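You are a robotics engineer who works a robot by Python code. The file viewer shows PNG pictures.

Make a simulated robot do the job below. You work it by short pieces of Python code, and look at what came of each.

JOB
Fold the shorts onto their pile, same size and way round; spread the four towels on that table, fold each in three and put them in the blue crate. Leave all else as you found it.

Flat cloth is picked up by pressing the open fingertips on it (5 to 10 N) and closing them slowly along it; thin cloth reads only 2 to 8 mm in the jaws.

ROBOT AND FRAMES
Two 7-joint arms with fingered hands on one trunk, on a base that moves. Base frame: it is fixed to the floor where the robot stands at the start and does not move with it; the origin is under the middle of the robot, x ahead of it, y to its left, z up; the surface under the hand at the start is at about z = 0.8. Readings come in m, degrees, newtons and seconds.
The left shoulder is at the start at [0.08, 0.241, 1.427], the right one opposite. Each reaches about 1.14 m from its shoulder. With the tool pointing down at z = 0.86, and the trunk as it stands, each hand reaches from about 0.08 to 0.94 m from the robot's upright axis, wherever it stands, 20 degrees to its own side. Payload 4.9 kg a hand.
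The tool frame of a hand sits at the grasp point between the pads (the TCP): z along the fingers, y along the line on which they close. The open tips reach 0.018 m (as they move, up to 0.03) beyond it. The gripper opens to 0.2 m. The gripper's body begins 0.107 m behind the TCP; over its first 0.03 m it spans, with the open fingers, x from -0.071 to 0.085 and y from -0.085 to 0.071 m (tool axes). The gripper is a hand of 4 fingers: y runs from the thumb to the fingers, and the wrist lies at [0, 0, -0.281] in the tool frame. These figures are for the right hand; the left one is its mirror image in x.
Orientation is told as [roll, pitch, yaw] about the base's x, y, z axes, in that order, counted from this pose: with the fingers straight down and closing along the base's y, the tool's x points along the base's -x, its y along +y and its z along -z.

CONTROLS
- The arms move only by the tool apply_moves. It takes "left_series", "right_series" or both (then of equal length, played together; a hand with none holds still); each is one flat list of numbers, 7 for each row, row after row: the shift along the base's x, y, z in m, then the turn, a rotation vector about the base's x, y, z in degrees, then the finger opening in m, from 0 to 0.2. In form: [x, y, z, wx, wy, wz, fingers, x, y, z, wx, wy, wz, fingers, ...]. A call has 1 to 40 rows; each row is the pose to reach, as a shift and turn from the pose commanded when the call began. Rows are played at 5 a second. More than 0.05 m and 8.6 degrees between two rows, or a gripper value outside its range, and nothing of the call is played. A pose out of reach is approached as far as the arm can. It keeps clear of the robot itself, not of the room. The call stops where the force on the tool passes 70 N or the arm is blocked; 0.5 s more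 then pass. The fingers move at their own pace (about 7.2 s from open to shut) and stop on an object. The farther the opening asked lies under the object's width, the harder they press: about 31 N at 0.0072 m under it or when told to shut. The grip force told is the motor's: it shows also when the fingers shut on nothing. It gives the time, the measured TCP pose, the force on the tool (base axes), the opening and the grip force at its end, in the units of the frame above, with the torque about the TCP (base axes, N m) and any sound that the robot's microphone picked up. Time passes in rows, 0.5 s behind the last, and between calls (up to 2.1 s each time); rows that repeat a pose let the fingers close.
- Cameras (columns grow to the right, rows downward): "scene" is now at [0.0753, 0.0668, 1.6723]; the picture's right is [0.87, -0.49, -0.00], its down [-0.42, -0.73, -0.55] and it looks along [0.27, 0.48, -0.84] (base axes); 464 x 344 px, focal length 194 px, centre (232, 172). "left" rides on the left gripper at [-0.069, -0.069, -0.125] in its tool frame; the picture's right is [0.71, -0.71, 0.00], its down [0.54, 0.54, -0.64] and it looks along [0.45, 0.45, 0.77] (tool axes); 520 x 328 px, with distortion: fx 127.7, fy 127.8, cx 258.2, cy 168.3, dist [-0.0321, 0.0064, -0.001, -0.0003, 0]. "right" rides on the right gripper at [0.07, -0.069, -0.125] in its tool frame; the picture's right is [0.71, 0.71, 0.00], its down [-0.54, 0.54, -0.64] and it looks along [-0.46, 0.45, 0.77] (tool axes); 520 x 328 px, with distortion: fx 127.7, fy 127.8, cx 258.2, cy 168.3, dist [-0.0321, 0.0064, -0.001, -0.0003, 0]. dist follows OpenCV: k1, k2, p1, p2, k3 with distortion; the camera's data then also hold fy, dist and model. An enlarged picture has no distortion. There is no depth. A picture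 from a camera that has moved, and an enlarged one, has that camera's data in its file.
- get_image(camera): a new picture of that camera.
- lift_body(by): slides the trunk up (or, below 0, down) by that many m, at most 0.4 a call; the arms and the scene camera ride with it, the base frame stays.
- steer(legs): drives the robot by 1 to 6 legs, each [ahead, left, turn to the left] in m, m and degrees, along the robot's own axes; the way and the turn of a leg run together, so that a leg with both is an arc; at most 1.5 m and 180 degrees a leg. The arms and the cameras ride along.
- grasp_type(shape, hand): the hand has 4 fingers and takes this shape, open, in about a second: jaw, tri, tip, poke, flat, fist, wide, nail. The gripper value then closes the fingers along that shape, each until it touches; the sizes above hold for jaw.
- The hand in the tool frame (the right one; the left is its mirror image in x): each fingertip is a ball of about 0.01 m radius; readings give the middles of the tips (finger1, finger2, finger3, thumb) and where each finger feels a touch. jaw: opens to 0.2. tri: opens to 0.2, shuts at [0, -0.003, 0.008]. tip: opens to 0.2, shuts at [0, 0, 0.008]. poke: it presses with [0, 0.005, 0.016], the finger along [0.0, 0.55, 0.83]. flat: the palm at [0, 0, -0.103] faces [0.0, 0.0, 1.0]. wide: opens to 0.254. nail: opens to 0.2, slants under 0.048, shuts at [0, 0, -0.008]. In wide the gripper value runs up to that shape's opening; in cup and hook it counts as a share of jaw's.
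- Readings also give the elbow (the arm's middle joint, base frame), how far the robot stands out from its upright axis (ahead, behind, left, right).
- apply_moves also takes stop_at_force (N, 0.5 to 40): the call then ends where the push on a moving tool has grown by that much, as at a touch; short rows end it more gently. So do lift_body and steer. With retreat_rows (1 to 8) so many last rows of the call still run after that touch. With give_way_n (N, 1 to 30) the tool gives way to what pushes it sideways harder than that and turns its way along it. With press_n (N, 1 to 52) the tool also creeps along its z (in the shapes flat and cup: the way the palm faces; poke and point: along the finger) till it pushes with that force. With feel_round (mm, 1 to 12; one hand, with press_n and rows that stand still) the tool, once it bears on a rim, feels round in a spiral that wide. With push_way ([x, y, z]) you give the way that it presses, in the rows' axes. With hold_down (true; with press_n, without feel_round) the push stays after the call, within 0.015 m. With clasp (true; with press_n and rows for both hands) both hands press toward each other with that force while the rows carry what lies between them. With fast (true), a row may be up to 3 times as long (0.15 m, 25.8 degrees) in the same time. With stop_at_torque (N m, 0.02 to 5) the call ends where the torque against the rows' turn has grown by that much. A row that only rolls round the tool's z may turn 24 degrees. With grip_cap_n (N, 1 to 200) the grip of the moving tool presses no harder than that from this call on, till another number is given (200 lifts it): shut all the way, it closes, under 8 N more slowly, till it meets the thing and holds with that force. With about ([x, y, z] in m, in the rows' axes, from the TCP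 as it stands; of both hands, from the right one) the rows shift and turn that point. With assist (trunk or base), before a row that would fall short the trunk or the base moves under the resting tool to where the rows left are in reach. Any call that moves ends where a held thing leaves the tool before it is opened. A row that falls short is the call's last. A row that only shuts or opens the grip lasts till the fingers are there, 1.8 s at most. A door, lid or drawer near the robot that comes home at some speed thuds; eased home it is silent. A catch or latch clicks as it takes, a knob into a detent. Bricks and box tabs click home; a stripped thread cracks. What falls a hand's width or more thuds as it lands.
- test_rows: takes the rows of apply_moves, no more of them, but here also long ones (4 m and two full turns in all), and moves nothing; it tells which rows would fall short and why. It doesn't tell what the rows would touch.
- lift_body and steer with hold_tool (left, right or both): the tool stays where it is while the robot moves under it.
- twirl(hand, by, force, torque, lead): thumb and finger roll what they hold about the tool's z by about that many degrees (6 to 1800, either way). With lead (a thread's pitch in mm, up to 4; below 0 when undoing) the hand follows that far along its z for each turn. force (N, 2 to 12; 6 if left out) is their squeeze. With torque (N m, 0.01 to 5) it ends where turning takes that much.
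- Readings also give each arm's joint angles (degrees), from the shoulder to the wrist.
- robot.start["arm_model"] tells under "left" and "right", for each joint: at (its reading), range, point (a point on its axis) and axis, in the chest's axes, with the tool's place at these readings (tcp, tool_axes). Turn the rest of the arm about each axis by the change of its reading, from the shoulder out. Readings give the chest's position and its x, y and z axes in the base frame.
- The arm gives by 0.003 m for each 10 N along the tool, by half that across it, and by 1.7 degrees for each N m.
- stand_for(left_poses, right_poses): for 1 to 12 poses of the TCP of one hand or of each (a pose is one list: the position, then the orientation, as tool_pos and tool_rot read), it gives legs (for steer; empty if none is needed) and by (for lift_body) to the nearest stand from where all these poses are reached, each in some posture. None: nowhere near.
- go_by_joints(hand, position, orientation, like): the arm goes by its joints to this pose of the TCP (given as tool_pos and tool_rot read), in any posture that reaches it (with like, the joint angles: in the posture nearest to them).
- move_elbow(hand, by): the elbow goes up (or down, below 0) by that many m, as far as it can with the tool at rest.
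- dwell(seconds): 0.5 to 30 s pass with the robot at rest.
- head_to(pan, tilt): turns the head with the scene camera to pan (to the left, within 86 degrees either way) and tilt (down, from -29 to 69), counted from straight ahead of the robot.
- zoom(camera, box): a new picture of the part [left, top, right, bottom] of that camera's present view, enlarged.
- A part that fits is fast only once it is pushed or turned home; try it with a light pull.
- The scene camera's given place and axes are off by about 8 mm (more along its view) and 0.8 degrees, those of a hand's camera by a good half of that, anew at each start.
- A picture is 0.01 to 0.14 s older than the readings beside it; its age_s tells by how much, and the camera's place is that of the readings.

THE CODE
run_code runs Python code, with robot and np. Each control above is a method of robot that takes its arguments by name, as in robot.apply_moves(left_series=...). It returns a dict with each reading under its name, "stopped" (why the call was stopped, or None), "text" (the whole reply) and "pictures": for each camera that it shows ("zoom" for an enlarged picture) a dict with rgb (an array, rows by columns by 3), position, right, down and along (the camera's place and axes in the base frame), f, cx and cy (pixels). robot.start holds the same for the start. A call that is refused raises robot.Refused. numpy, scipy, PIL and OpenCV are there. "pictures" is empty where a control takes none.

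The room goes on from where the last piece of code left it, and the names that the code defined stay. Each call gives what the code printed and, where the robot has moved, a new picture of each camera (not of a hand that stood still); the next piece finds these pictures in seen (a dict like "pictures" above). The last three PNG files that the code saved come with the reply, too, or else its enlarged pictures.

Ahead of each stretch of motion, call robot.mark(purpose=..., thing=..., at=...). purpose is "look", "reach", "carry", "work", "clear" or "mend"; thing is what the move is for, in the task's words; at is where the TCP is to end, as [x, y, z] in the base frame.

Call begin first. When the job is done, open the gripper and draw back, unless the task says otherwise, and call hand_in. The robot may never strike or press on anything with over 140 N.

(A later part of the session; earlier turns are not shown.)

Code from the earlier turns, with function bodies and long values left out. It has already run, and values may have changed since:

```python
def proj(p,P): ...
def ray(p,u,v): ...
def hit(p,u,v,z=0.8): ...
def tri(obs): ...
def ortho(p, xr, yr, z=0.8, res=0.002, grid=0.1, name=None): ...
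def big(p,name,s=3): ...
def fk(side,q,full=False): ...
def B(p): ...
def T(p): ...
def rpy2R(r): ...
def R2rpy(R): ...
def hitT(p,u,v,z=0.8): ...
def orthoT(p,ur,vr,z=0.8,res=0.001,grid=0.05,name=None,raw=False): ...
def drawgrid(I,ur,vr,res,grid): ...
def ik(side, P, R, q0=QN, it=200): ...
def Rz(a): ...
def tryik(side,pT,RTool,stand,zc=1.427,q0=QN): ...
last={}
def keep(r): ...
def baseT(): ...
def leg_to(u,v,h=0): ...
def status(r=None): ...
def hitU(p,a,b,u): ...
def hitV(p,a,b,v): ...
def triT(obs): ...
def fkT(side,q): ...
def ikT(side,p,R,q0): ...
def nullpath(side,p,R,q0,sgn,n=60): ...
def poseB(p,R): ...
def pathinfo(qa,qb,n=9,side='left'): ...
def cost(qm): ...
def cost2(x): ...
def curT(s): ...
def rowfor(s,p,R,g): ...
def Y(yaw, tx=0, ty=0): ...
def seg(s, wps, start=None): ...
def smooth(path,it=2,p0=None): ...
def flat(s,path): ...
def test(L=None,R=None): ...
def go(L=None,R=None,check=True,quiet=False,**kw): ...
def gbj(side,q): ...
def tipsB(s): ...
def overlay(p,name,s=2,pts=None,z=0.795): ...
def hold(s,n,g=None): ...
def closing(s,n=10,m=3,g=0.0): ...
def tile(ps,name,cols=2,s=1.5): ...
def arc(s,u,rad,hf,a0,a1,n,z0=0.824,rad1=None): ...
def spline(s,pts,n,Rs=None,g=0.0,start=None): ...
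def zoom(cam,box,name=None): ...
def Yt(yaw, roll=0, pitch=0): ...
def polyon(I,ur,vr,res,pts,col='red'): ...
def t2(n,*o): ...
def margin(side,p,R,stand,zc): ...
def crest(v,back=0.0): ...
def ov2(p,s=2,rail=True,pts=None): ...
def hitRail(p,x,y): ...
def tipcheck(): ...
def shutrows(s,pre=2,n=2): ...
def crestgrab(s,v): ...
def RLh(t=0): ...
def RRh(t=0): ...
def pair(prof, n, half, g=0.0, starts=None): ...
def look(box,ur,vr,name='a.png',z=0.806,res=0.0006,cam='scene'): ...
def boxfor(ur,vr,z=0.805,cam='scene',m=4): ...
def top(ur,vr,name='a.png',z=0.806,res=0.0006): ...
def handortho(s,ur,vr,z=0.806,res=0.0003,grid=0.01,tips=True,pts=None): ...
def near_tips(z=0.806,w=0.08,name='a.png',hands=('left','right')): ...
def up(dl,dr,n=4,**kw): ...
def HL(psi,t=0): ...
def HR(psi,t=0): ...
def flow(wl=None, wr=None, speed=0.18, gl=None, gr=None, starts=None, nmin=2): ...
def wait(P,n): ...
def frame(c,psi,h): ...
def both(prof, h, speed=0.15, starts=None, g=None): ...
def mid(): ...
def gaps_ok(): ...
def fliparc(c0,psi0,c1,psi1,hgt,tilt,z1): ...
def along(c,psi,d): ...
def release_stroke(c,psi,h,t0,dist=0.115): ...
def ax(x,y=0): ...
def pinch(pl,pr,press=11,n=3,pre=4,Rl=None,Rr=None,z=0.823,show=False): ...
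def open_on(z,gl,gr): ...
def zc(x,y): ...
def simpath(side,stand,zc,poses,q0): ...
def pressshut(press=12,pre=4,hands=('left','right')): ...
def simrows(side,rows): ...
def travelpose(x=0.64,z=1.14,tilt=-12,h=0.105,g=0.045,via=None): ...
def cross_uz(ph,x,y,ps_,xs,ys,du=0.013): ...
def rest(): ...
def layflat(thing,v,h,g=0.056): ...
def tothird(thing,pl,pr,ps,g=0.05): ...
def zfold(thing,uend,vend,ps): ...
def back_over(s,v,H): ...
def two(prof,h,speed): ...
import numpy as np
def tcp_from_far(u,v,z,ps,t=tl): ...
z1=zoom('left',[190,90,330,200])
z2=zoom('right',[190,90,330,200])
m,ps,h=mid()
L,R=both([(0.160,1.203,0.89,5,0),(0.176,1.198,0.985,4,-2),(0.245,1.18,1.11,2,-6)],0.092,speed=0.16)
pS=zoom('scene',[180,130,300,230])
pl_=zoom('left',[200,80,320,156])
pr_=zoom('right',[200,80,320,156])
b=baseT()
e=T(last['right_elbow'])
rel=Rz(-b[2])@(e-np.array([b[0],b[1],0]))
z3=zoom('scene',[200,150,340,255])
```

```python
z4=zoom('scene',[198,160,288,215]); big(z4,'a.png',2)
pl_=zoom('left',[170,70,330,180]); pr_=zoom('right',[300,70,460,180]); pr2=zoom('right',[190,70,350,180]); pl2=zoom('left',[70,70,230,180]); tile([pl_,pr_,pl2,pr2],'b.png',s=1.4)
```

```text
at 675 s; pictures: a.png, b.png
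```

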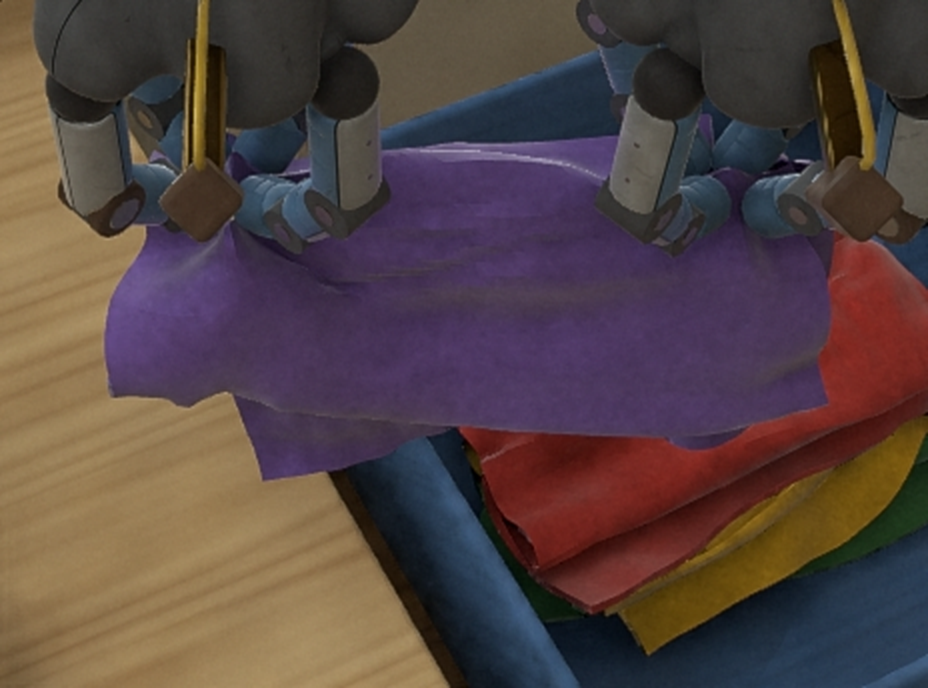

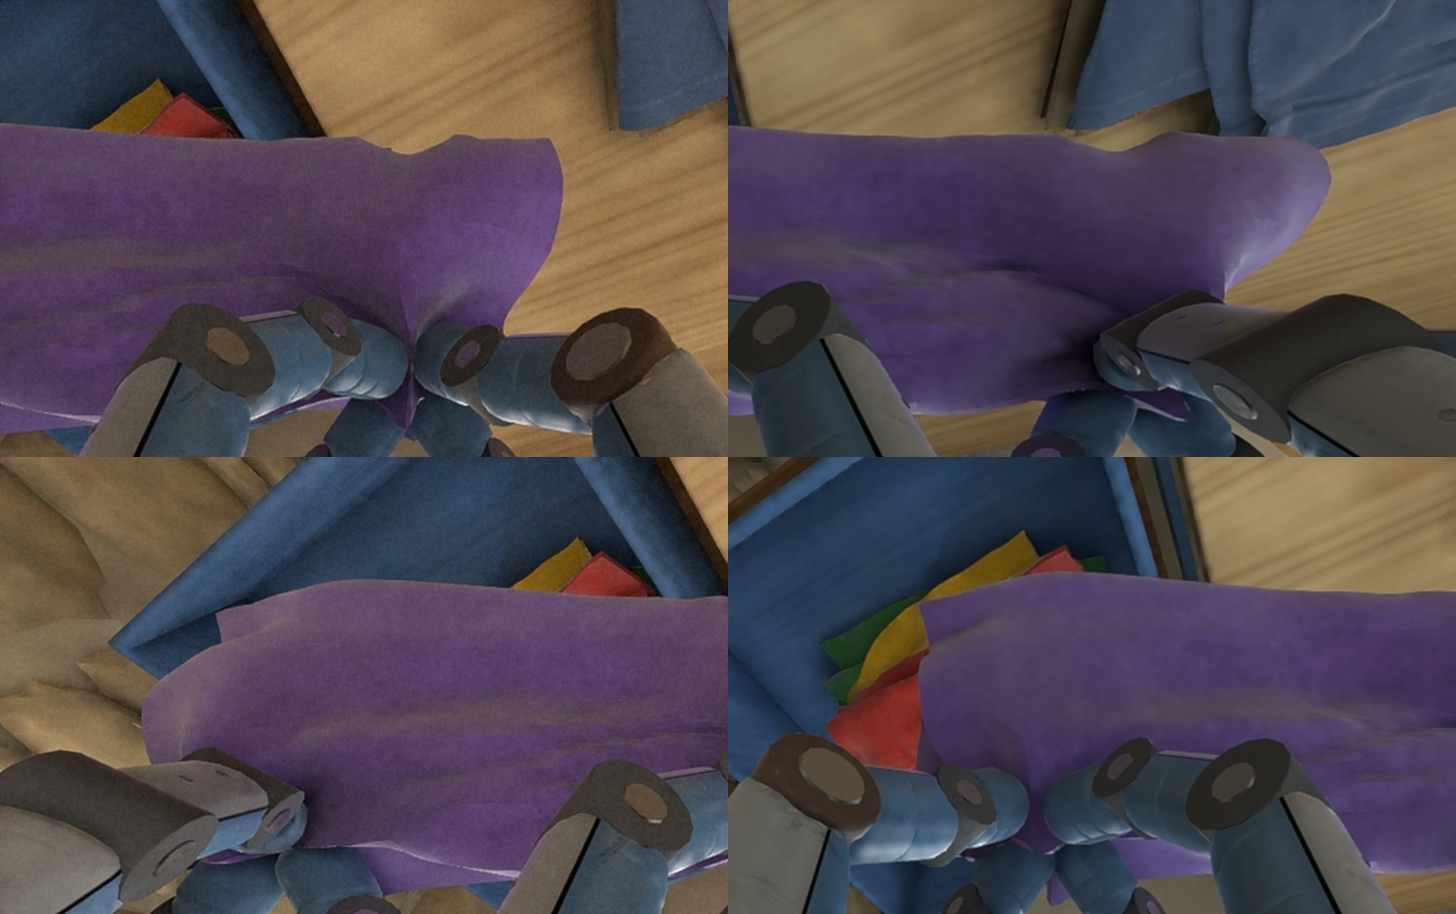

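```python
m,ps,h=mid()
def rel(P): return (Rz(-ps)@(np.array(P)-m)).round(3)
X,e=triT([(pl_,388/1.4,149/1.4),(z4,263/2,480/2)]); print('bottom L corner',X,e,rel(X))
for z in (0.86,0.89,0.92,0.95): print(z,rel(hitT(z4,263/2,480/2,z)),rel(hitT(z4,705/2,450/2,z)))
X,e=triT([(pl_,553/1.4,140/1.4),(z4,111/2,396/2)]); print('fold L',e,rel(X))
X,e=triT([(pr2,(920-728)/1.4,(602-457)/1.4),(z4,827/2,403/2)]); print('fold R',e,rel(X))
X,e=triT([(pr2,(920-728)/1.4,(602-457)/1.4),(pl2,218/1.4,(612-457)/1.4)]); print('fold R',e,rel(X))
handortho('right',(0.0,0.46),(-0.48,-0.02),z=0.75,res=0.0006,grid=0.02,tips=False).save('a.png')
```

```text
bottom L corner [0.2302 0.0378 0.8451] [0.0014 0.0014] [ 0.021  0.088 -0.262]
0.86 [ 0.012  0.089 -0.247] [ 0.024 -0.12  -0.247]
0.89 [-0.007  0.088 -0.217] [ 0.006 -0.114 -0.217]
0.92 [-0.025  0.087 -0.187] [-0.013 -0.107 -0.187]
0.95 [-0.043  0.085 -0.157] [-0.032 -0.101 -0.157]
fold L [0.0041 0.0041] [-0.044  0.146 -0.089]
fold R [0.0006 0.0006] [-0.028 -0.149 -0.129]
fold R [0.0024 0.0024] [-0.035 -0.143 -0.1  ]
at 675 s; pictures: a.png
```

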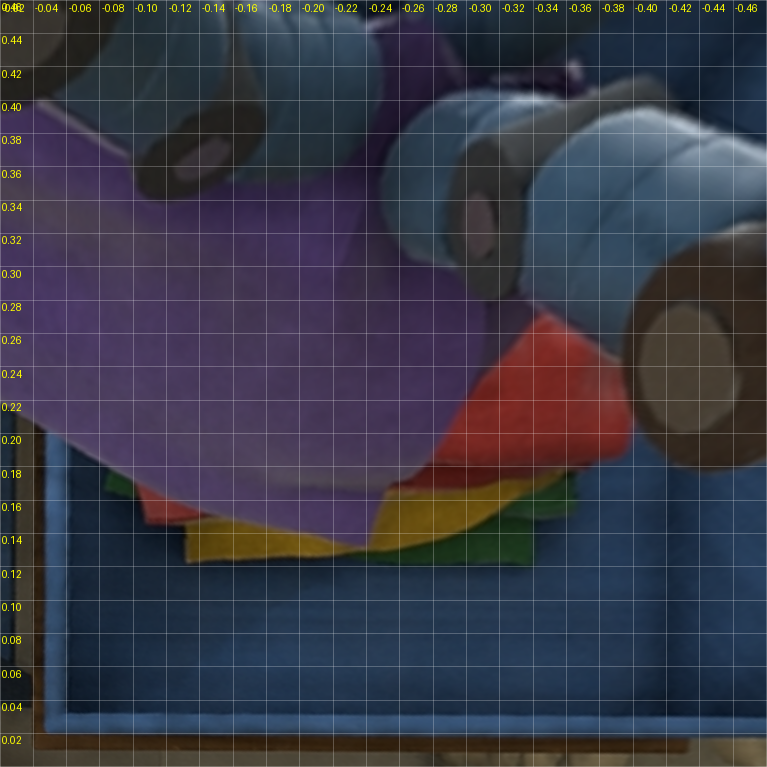

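```python
prof=[(0.175,-0.115,1.11,-14,-4),(0.168,-0.198,1.075,-1,-2),(0.165,-0.203,1.0,2,0),(0.175,-0.238,0.955,2,0),(0.202,-0.243,0.90,2,0),(0.232,-0.243,0.862,2,0),(0.256,-0.243,0.832,2,0),(0.277,-0.243,0.81,2,0),(0.284,-0.243,0.80,2,0)]
L,R=both(prof,0.092,speed=0.13)
print(len(L),test(L,R))
robot.mark(purpose='carry',thing='purple towel',at=B([0.284,-0.243,0.80]).tolist())
go(L,R)
z4=zoom('scene',[225,160,325,235]); big(z4,'a.png',2)
ims=[handortho('left',(0.12,0.34),(-0.27,-0.05),z=0.78,res=0.22/650,grid=0.02),handortho('right',(0.12,0.34),(-0.43,-0.21),z=0.78,res=0.22/650,grid=0.02)]
tile(ims,'b.png',s=1)
```

```text
21 True
t 679.8 stopped None base [ -0.343   0.285 -26.4  ] chest z 1.4147
left [ 0.2798 -0.1519  0.7999] [   0.     0.3 -133. ] F [-0.3 -0.7  0.6] gap 0.0188 gf 31.6 q [-3, 69, -102, 47, 82, -67, 38] el [0.17 0.22 1.25]
right [ 0.2866 -0.3353  0.7994] [  0.4   0.  -43.3] F [0.9 1.9 2.4] gap 0.0297 gf 31.0 q [26, 65, -92, 46, 73, -71, -50] el [-0.1  -0.27  1.23]
at 680 s; pictures: scene, right, left, a.png, b.png
```

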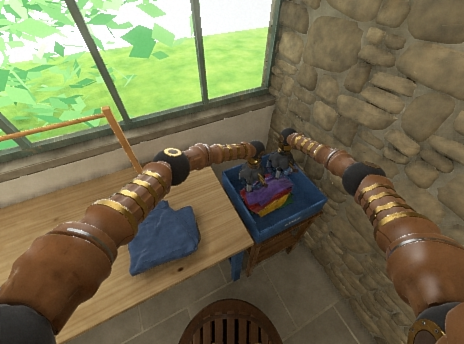

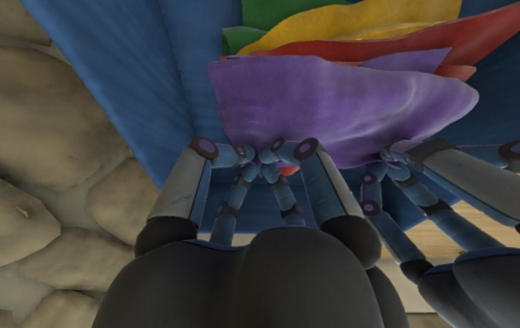

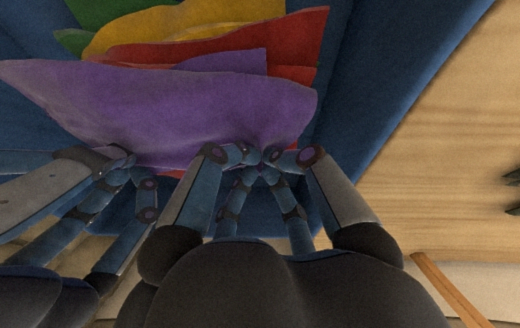

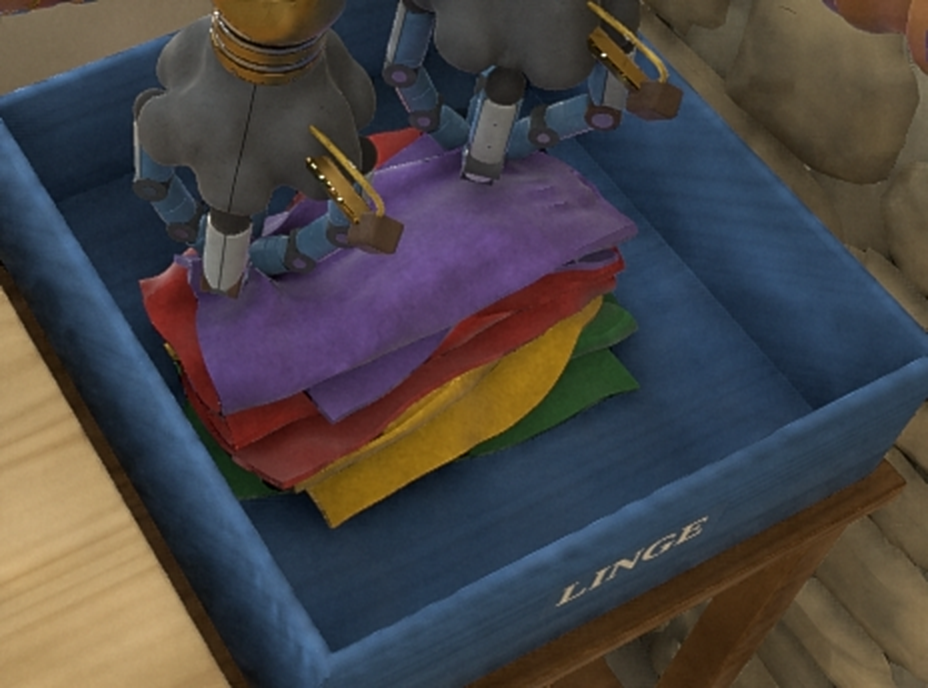

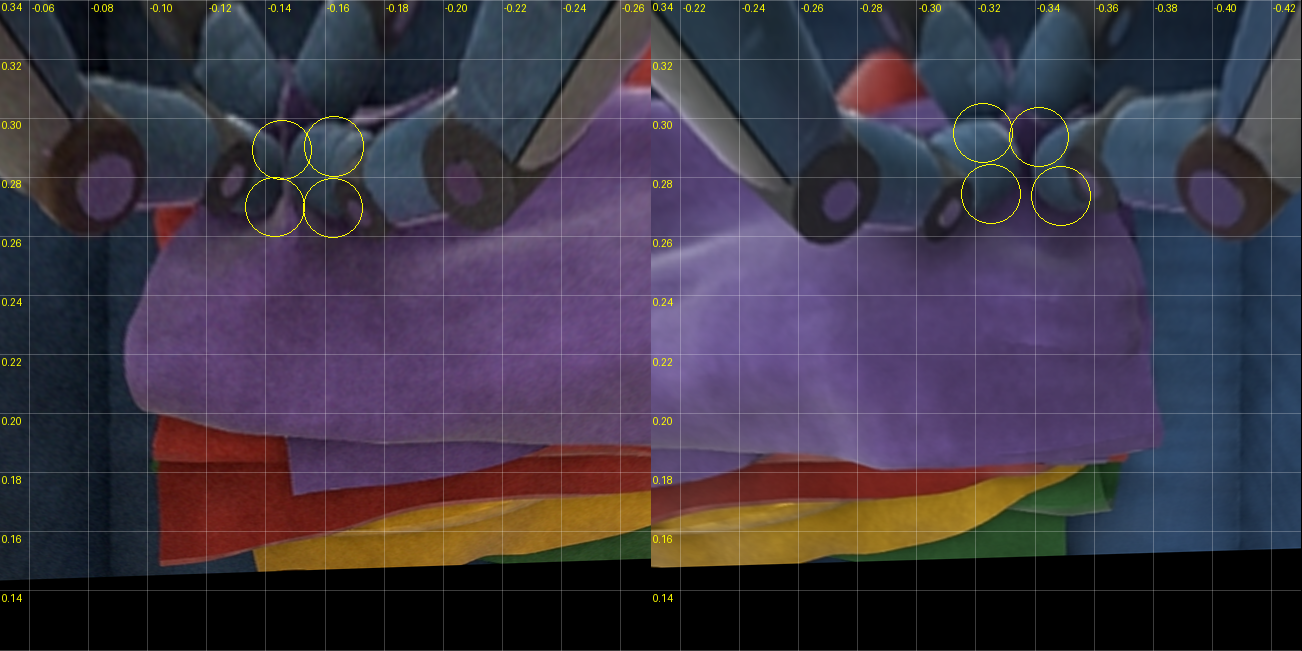

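```python
z4=zoom('scene',[243,178,299,220]); big(z4,'a.png',3)
zl=zoom('left',[0,0,340,200]); zr=zoom('right',[190,0,520,200]); big(zl,'b.png',2); big(zr,'c.png',2)
```

```text
at 680 s; pictures: a.png, b.png, c.png
```

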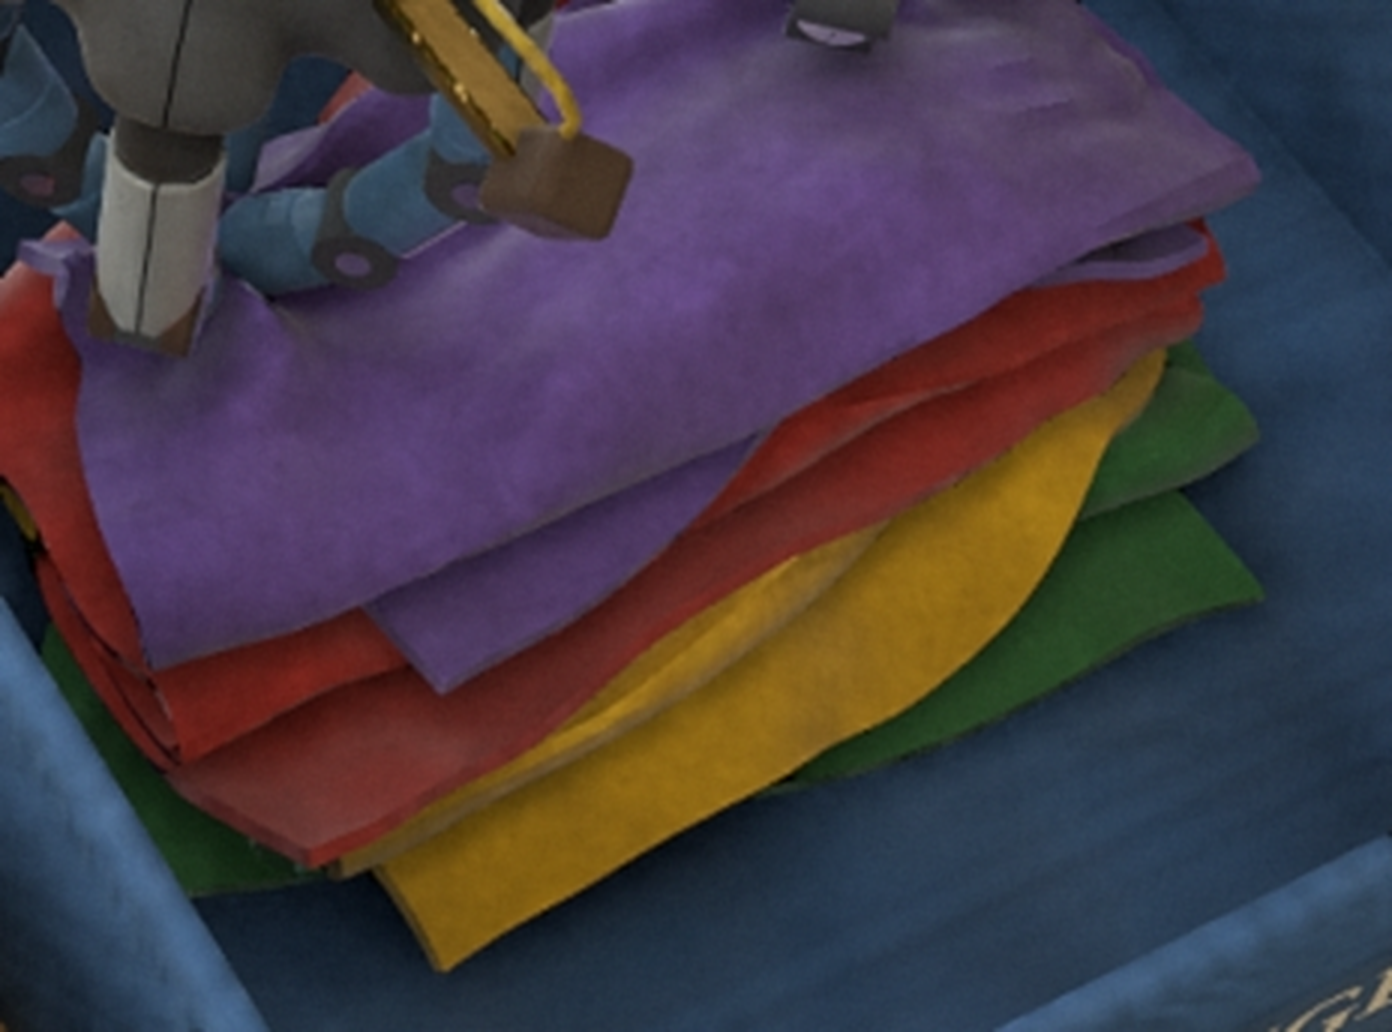

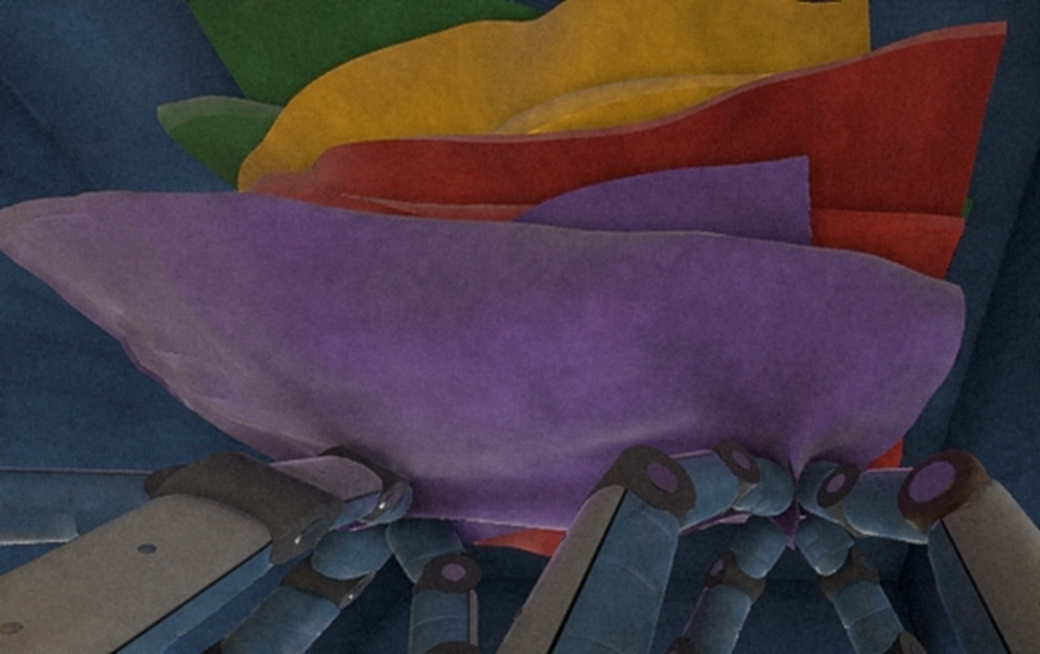

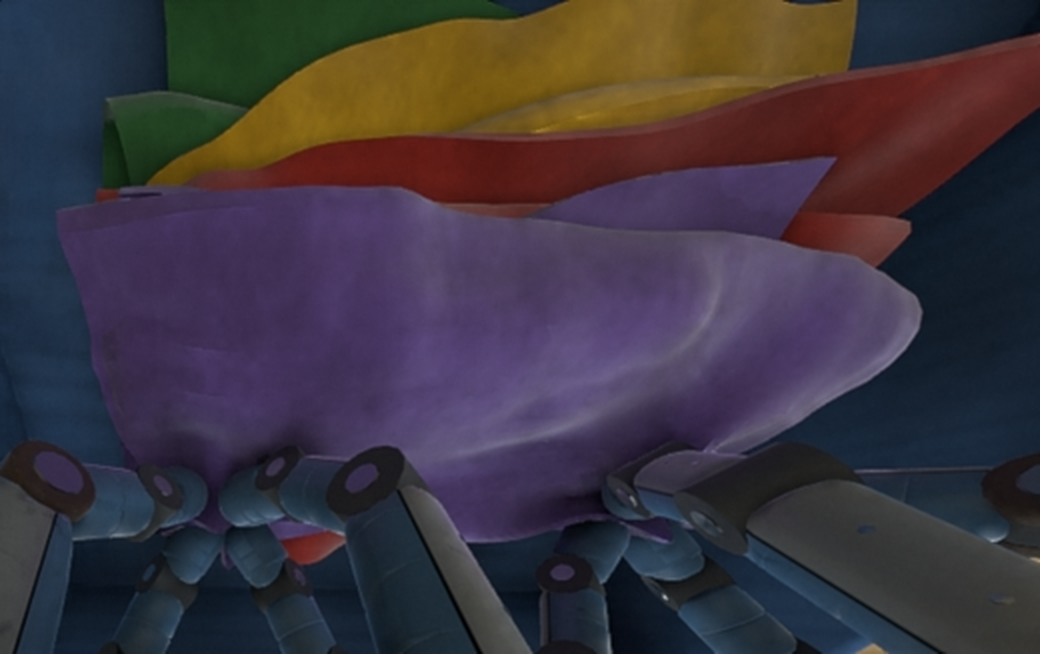

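```python
def two2(prof,speed,D=0.184):
    wl=[];wr=[]
    for u,v,z,ps,dz in prof:
        h=np.sqrt(D**2-dz**2)/2; a,b=frame((u,v,z),ps,h); wl.append((a+[0,0,dz/2],HL(ps))); wr.append((b-[0,0,dz/2],HR(ps)))
    return flow(wl,wr,speed=speed)
L,R=two2([(0.265,-0.243,0.835,2,0.005),(0.215,-0.243,0.905,2,0.03),(0.18,-0.24,0.975,2,0.055),(0.172,-0.24,1.02,2,0.06)],0.13)
print(test(L,R))
robot.mark(purpose='mend',thing='purple towel',at=B([0.172,-0.24,1.02]).tolist())
go(L,R)
z4=zoom('scene',[230,150,320,230]); big(z4,'a.png',3)
zl=zoom('left',[60,40,340,200]); zr=zoom('right',[190,40,470,200]); tile([zl,zr],'b.png',s=1.4)
```

```text
True
t 682.7 stopped None base [ -0.343   0.285 -26.4  ] chest z 1.4154
left [ 0.1696 -0.1539  1.0493] [ 1.000e-01 -1.000e-01 -1.331e+02] F [ 1.1 -2.2 -2.6] gap 0.0188 gf 30.6 q [5, 87, -97, 83, 87, -83, 62] el [0.23 0.26 1.39]
right [ 0.1746 -0.3272  0.99  ] [  0.   -0.2 -42.9] F [1.5 4.3 0.8] gap 0.0297 gf 31.0 q [50, 77, -94, 90, 76, -86, -33] el [-0.24 -0.38  1.31]
at 684 s; pictures: scene, right, left, a.png, b.png
```

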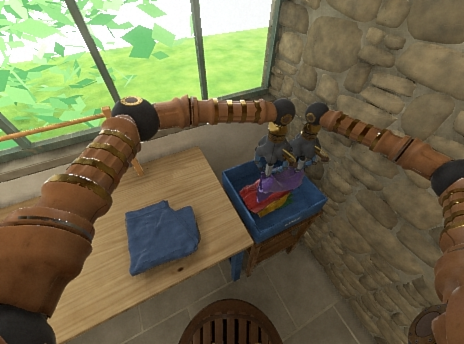

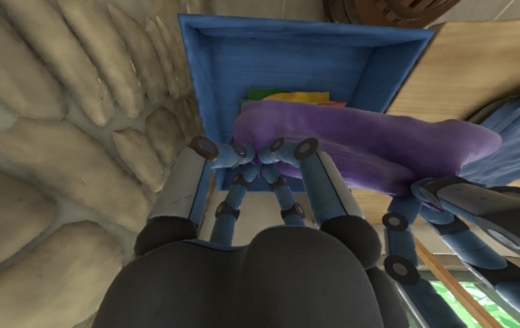

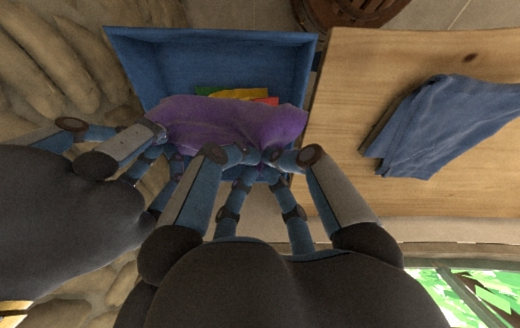

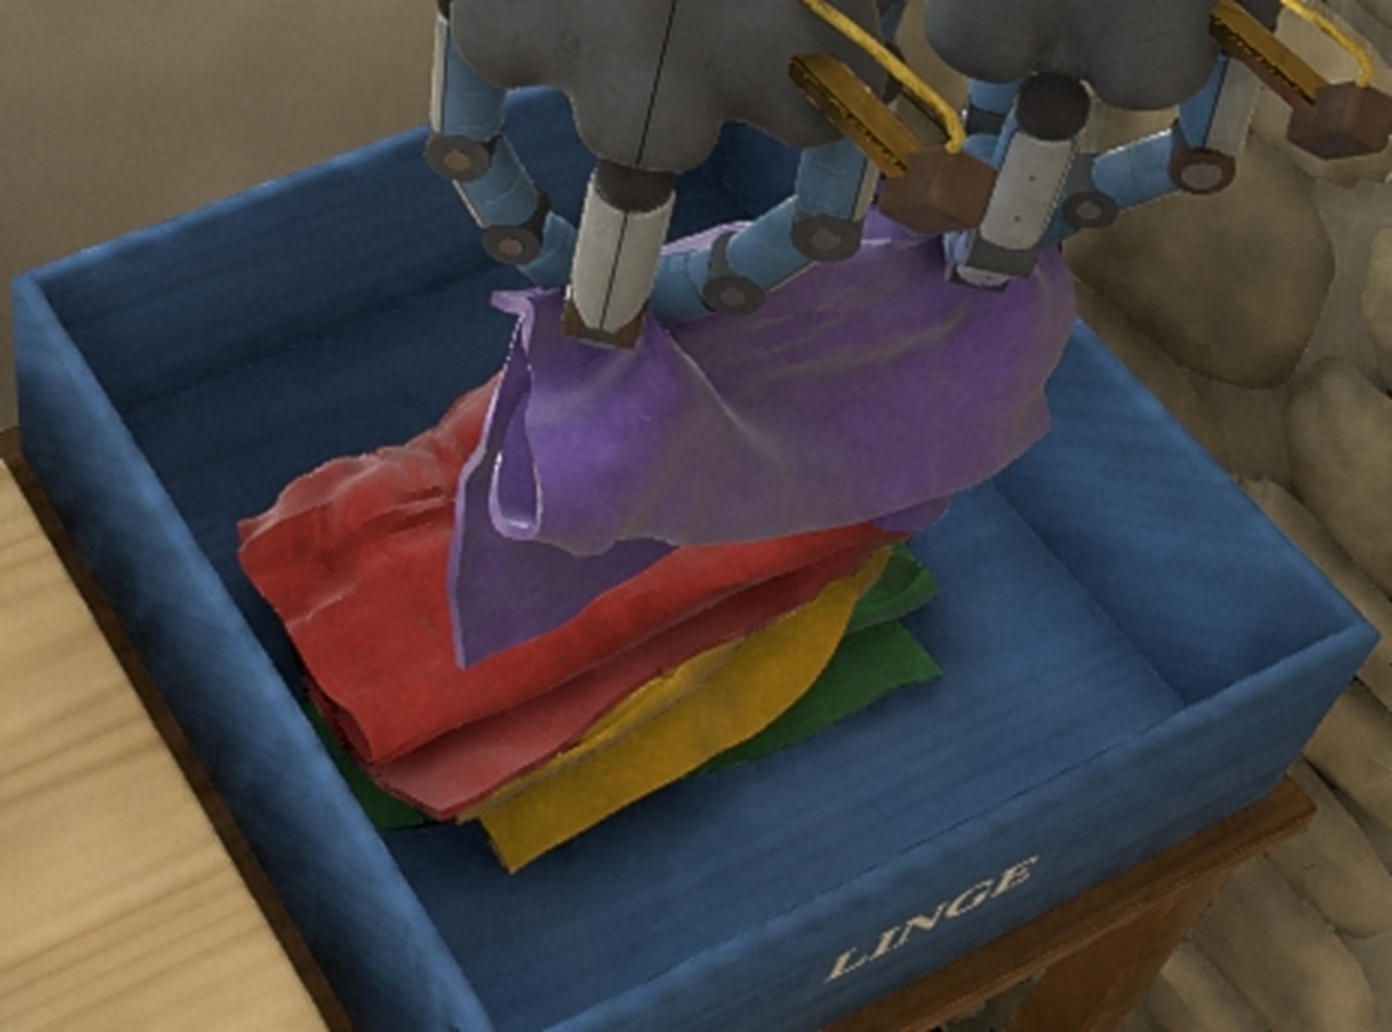

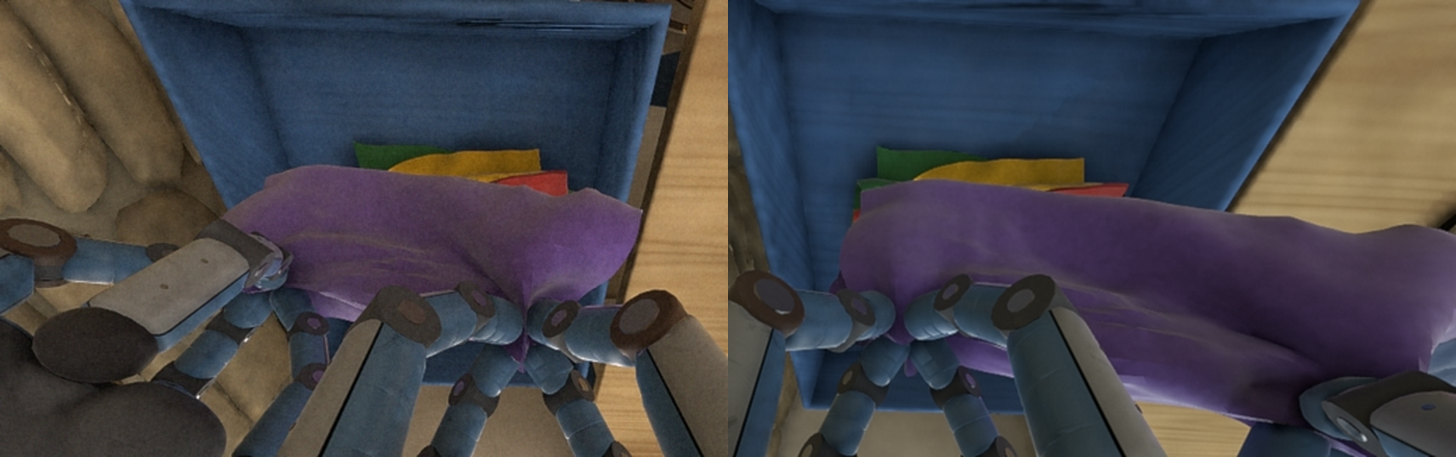

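```python
for z in (0.78,0.80,0.82,0.84,0.86): print(z,hitT(z4,462/3,665/3,z).round(3),hitT(z4,930/3,522/3,z).round(3),hitT(z4,660/3,552/3,z).round(3))
z5=zoom('scene',[272,170,312,205]); big(z5,'a.png',2)
zl=zoom('left',[120,80,230,200]); zr=zoom('right',[200,80,320,200]); tile([zl,zr],'b.png',s=1.4)
print('red hem L (scene, z .754)',hitT(z4,450/3,818/3,0.754).round(3))
```

```text
0.78 [ 0.183 -0.132  0.78 ] [ 0.153 -0.348  0.78 ] [ 0.192 -0.236  0.78 ]
0.8 [ 0.173 -0.124  0.8  ] [ 0.144 -0.335  0.8  ] [ 0.183 -0.226  0.8  ]
0.82 [ 0.164 -0.116  0.82 ] [ 0.136 -0.322  0.82 ] [ 0.173 -0.216  0.82 ]
0.84 [ 0.155 -0.108  0.84 ] [ 0.127 -0.31   0.84 ] [ 0.164 -0.205  0.84 ]
0.86 [ 0.145 -0.1    0.86 ] [ 0.118 -0.297  0.86 ] [ 0.154 -0.195  0.86 ]
red hem L (scene, z .754) [ 0.136 -0.101  0.754]
at 684 s; pictures: a.png, b.png
```

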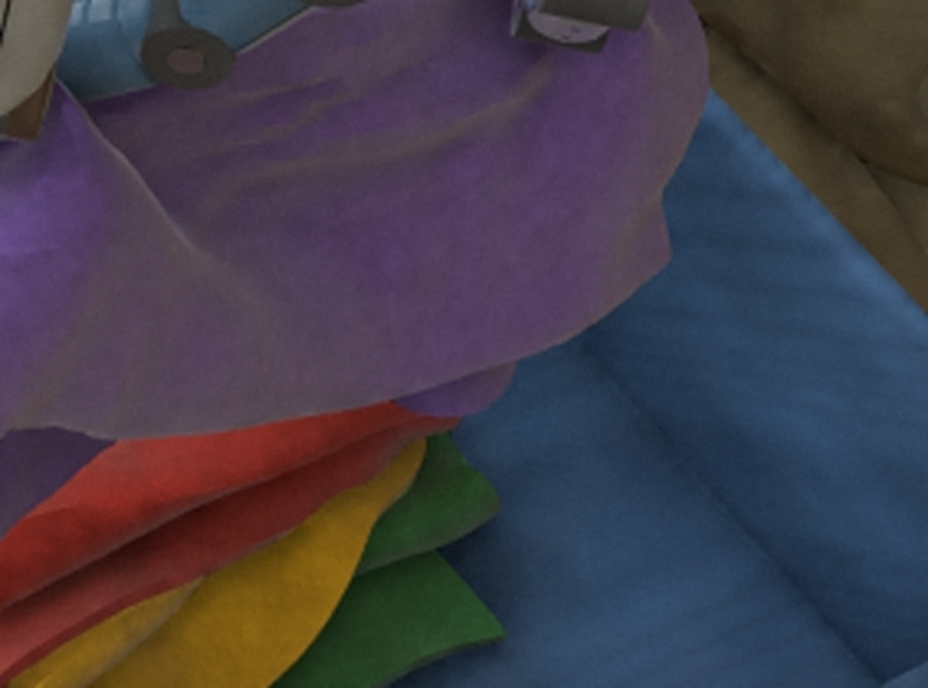

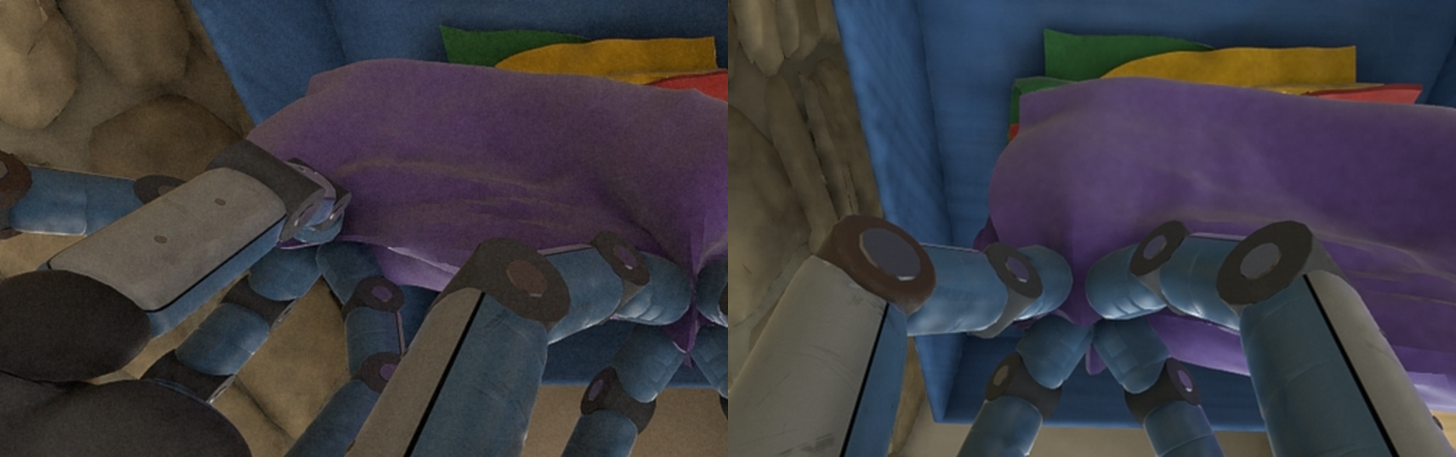

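```python
L,R=two2([(0.168,-0.26,1.005,2,0.06),(0.168,-0.257,0.98,2,0.06),(0.177,-0.236,0.952,3,0.055),(0.204,-0.238,0.905,5,0.04),(0.233,-0.24,0.865,4,0.02),(0.257,-0.24,0.833,3,0.005),(0.278,-0.24,0.81,2,0),(0.287,-0.24,0.797,2,0)],0.11)
print(test(L,R))
robot.mark(purpose='carry',thing='purple towel',at=B([0.287,-0.24,0.797]).tolist())
go(L,R)
z4=zoom('scene',[240,172,304,220]); big(z4,'a.png',3)
ims=[handortho('left',(0.12,0.34),(-0.27,-0.05),z=0.78,res=0.22/650,grid=0.02),handortho('right',(0.12,0.34),(-0.43,-0.21),z=0.78,res=0.22/650,grid=0.02)]
tile(ims,'b.png',s=1)
```

```text
True
t 687.3 stopped None base [ -0.343   0.285 -26.4  ] chest z 1.4151
left [ 0.2832 -0.1481  0.7975] [   0.    0. -133.] F [-0.3 -2.2  2.5] gap 0.0188 gf 31.5 q [-3, 69, -103, 47, 82, -67, 37] el [0.17 0.22 1.25]
right [ 0.2907 -0.3321  0.7975] [ -0.2   0.  -42.6] F [1.  2.2 1.7] gap 0.0297 gf 31.3 q [25, 66, -93, 44, 74, -71, -51] el [-0.1  -0.26  1.23]
at 688 s; pictures: scene, right, left, a.png, b.png
```

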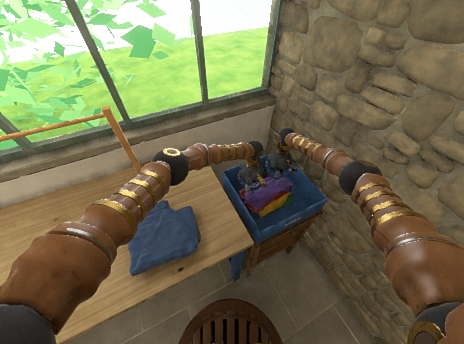

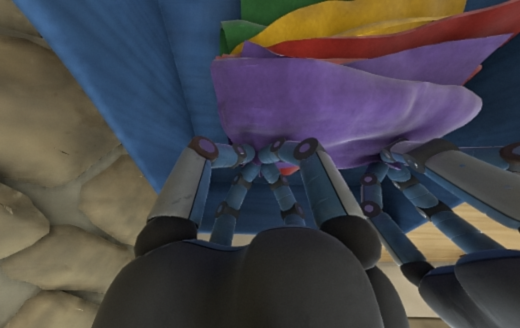

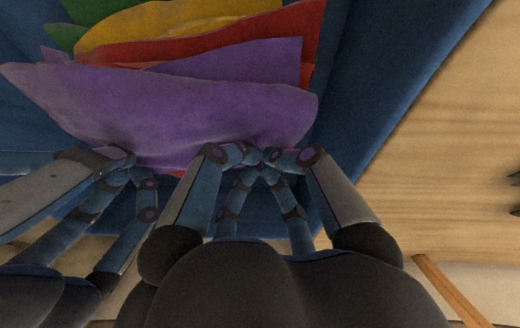

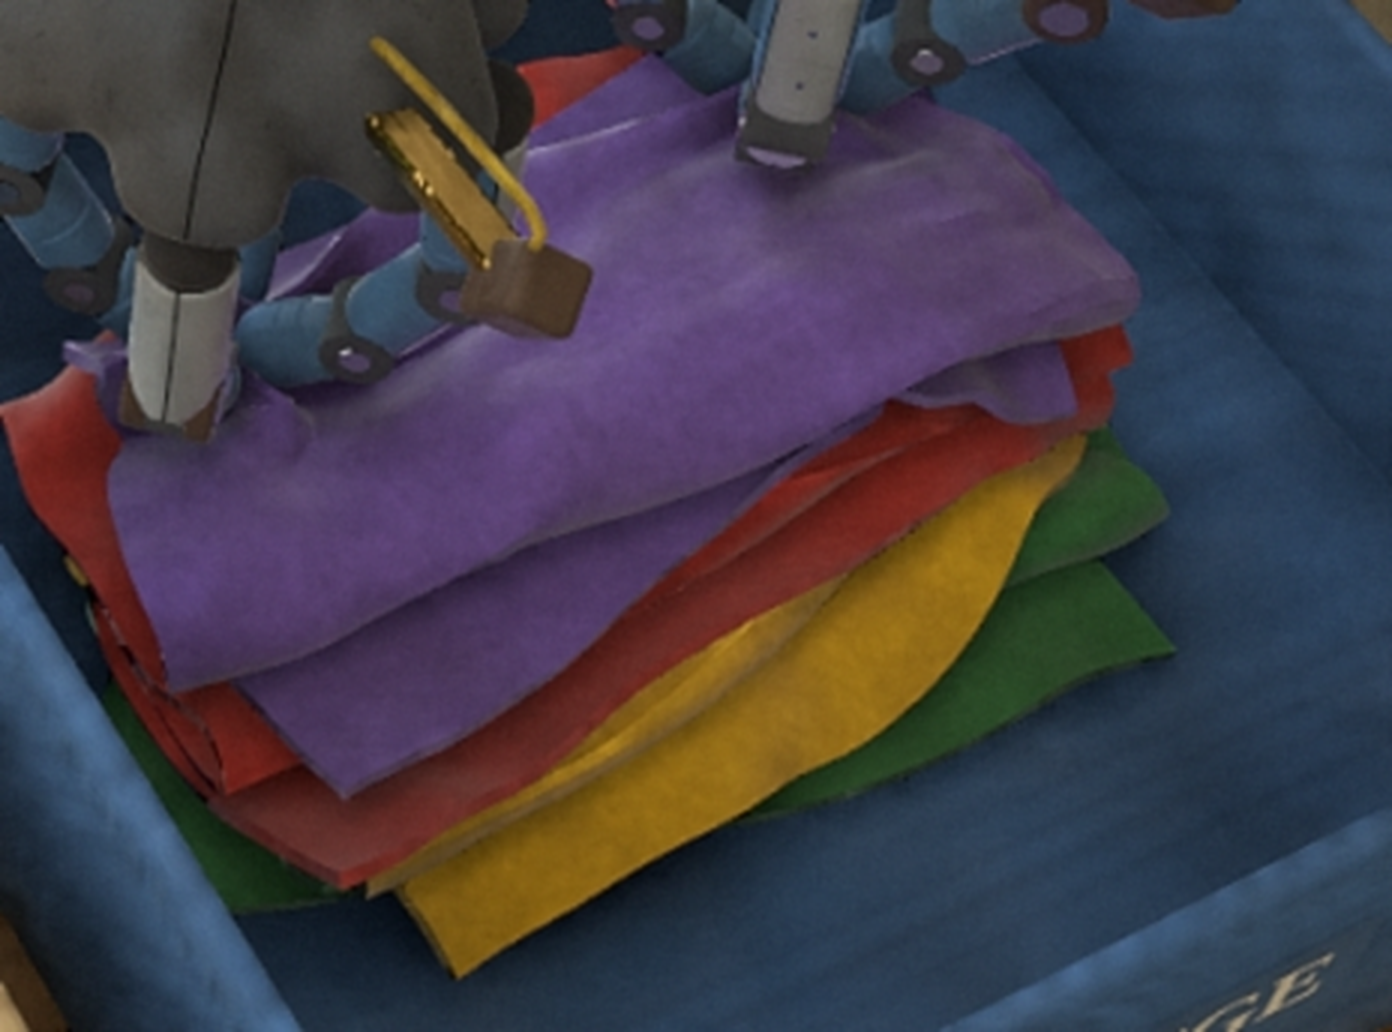

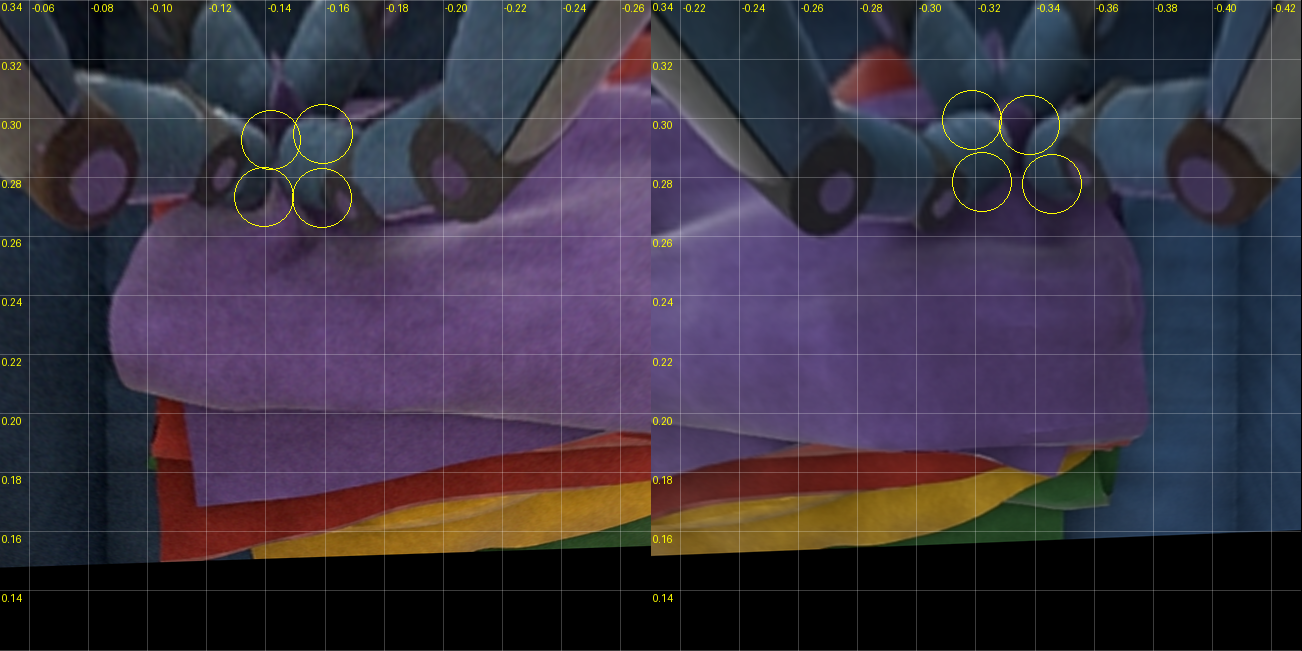

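```python
robot.mark(purpose='clear',thing='purple towel',at=B([0.287,-0.24,0.90]).tolist())
a,Ra=curT('left'); b,Rb=curT('right')
go([((a[0],a[1],0.797),Ra,0.068)],[((b[0],b[1],0.797),Rb,0.068)],quiet=True)
for k in range(4):
    if min(last['left_finger_gap'],last['right_finger_gap'])>0.064 and max(last['left_grasp_force'],last['right_grasp_force'])<0.8: break
    go(hold('left',2),hold('right',2),quiet=True)
status()
L,R=both([(0.287,-0.24,0.835,2,0),(0.287,-0.24,0.90,2,0)],0.092,speed=0.12)
go(L,R)
z4=zoom('scene',[236,165,308,220]); big(z4,'a.png',3)
cL=zoom('left',[90,5,320,170]); cR=zoom('right',[205,5,435,170]); tile([cL,cR],'b.png',s=1.4)
```

```text
t 692.2 stopped None base [ -0.343   0.285 -26.4  ] chest z 1.4151
left [ 0.2839 -0.1462  0.7976] [ 0.00e+00  1.00e-01 -1.33e+02] F [ 0.4 -0.   1.1] gap 0.0557 gf 0.6 q [-3, 69, -103, 48, 82, -67, 38] el [0.18 0.22 1.25]
right [ 0.2916 -0.3312  0.7977] [ -0.1   0.1 -42.6] F [ 4.   0.1 -0.4] gap 0.0554 gf 0.6 q [25, 66, -93, 44, 74, -71, -51] el [-0.1  -0.26  1.23]
t 693.9 stopped None base [ -0.343   0.285 -26.4  ] chest z 1.4152
left [ 0.284  -0.1475  0.9   ] [ 0.00e+00  1.00e-01 -1.33e+02] F [ 1.4  1.3 -1.2] gap 0.0675 gf 0.0 q [3, 77, -102, 60, 84, -73, 44] el [0.21 0.25 1.31]
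right [ 0.2896 -0.3317  0.9   ] [ -0.1   0.1 -43.1] F [ 2.3 -0.2  0. ] gap 0.0664 gf 0.1 q [31, 72, -93, 59, 76, -78, -44] el [-0.12 -0.31  1.28]
at 694 s; pictures: scene, right, left, a.png, b.png
```

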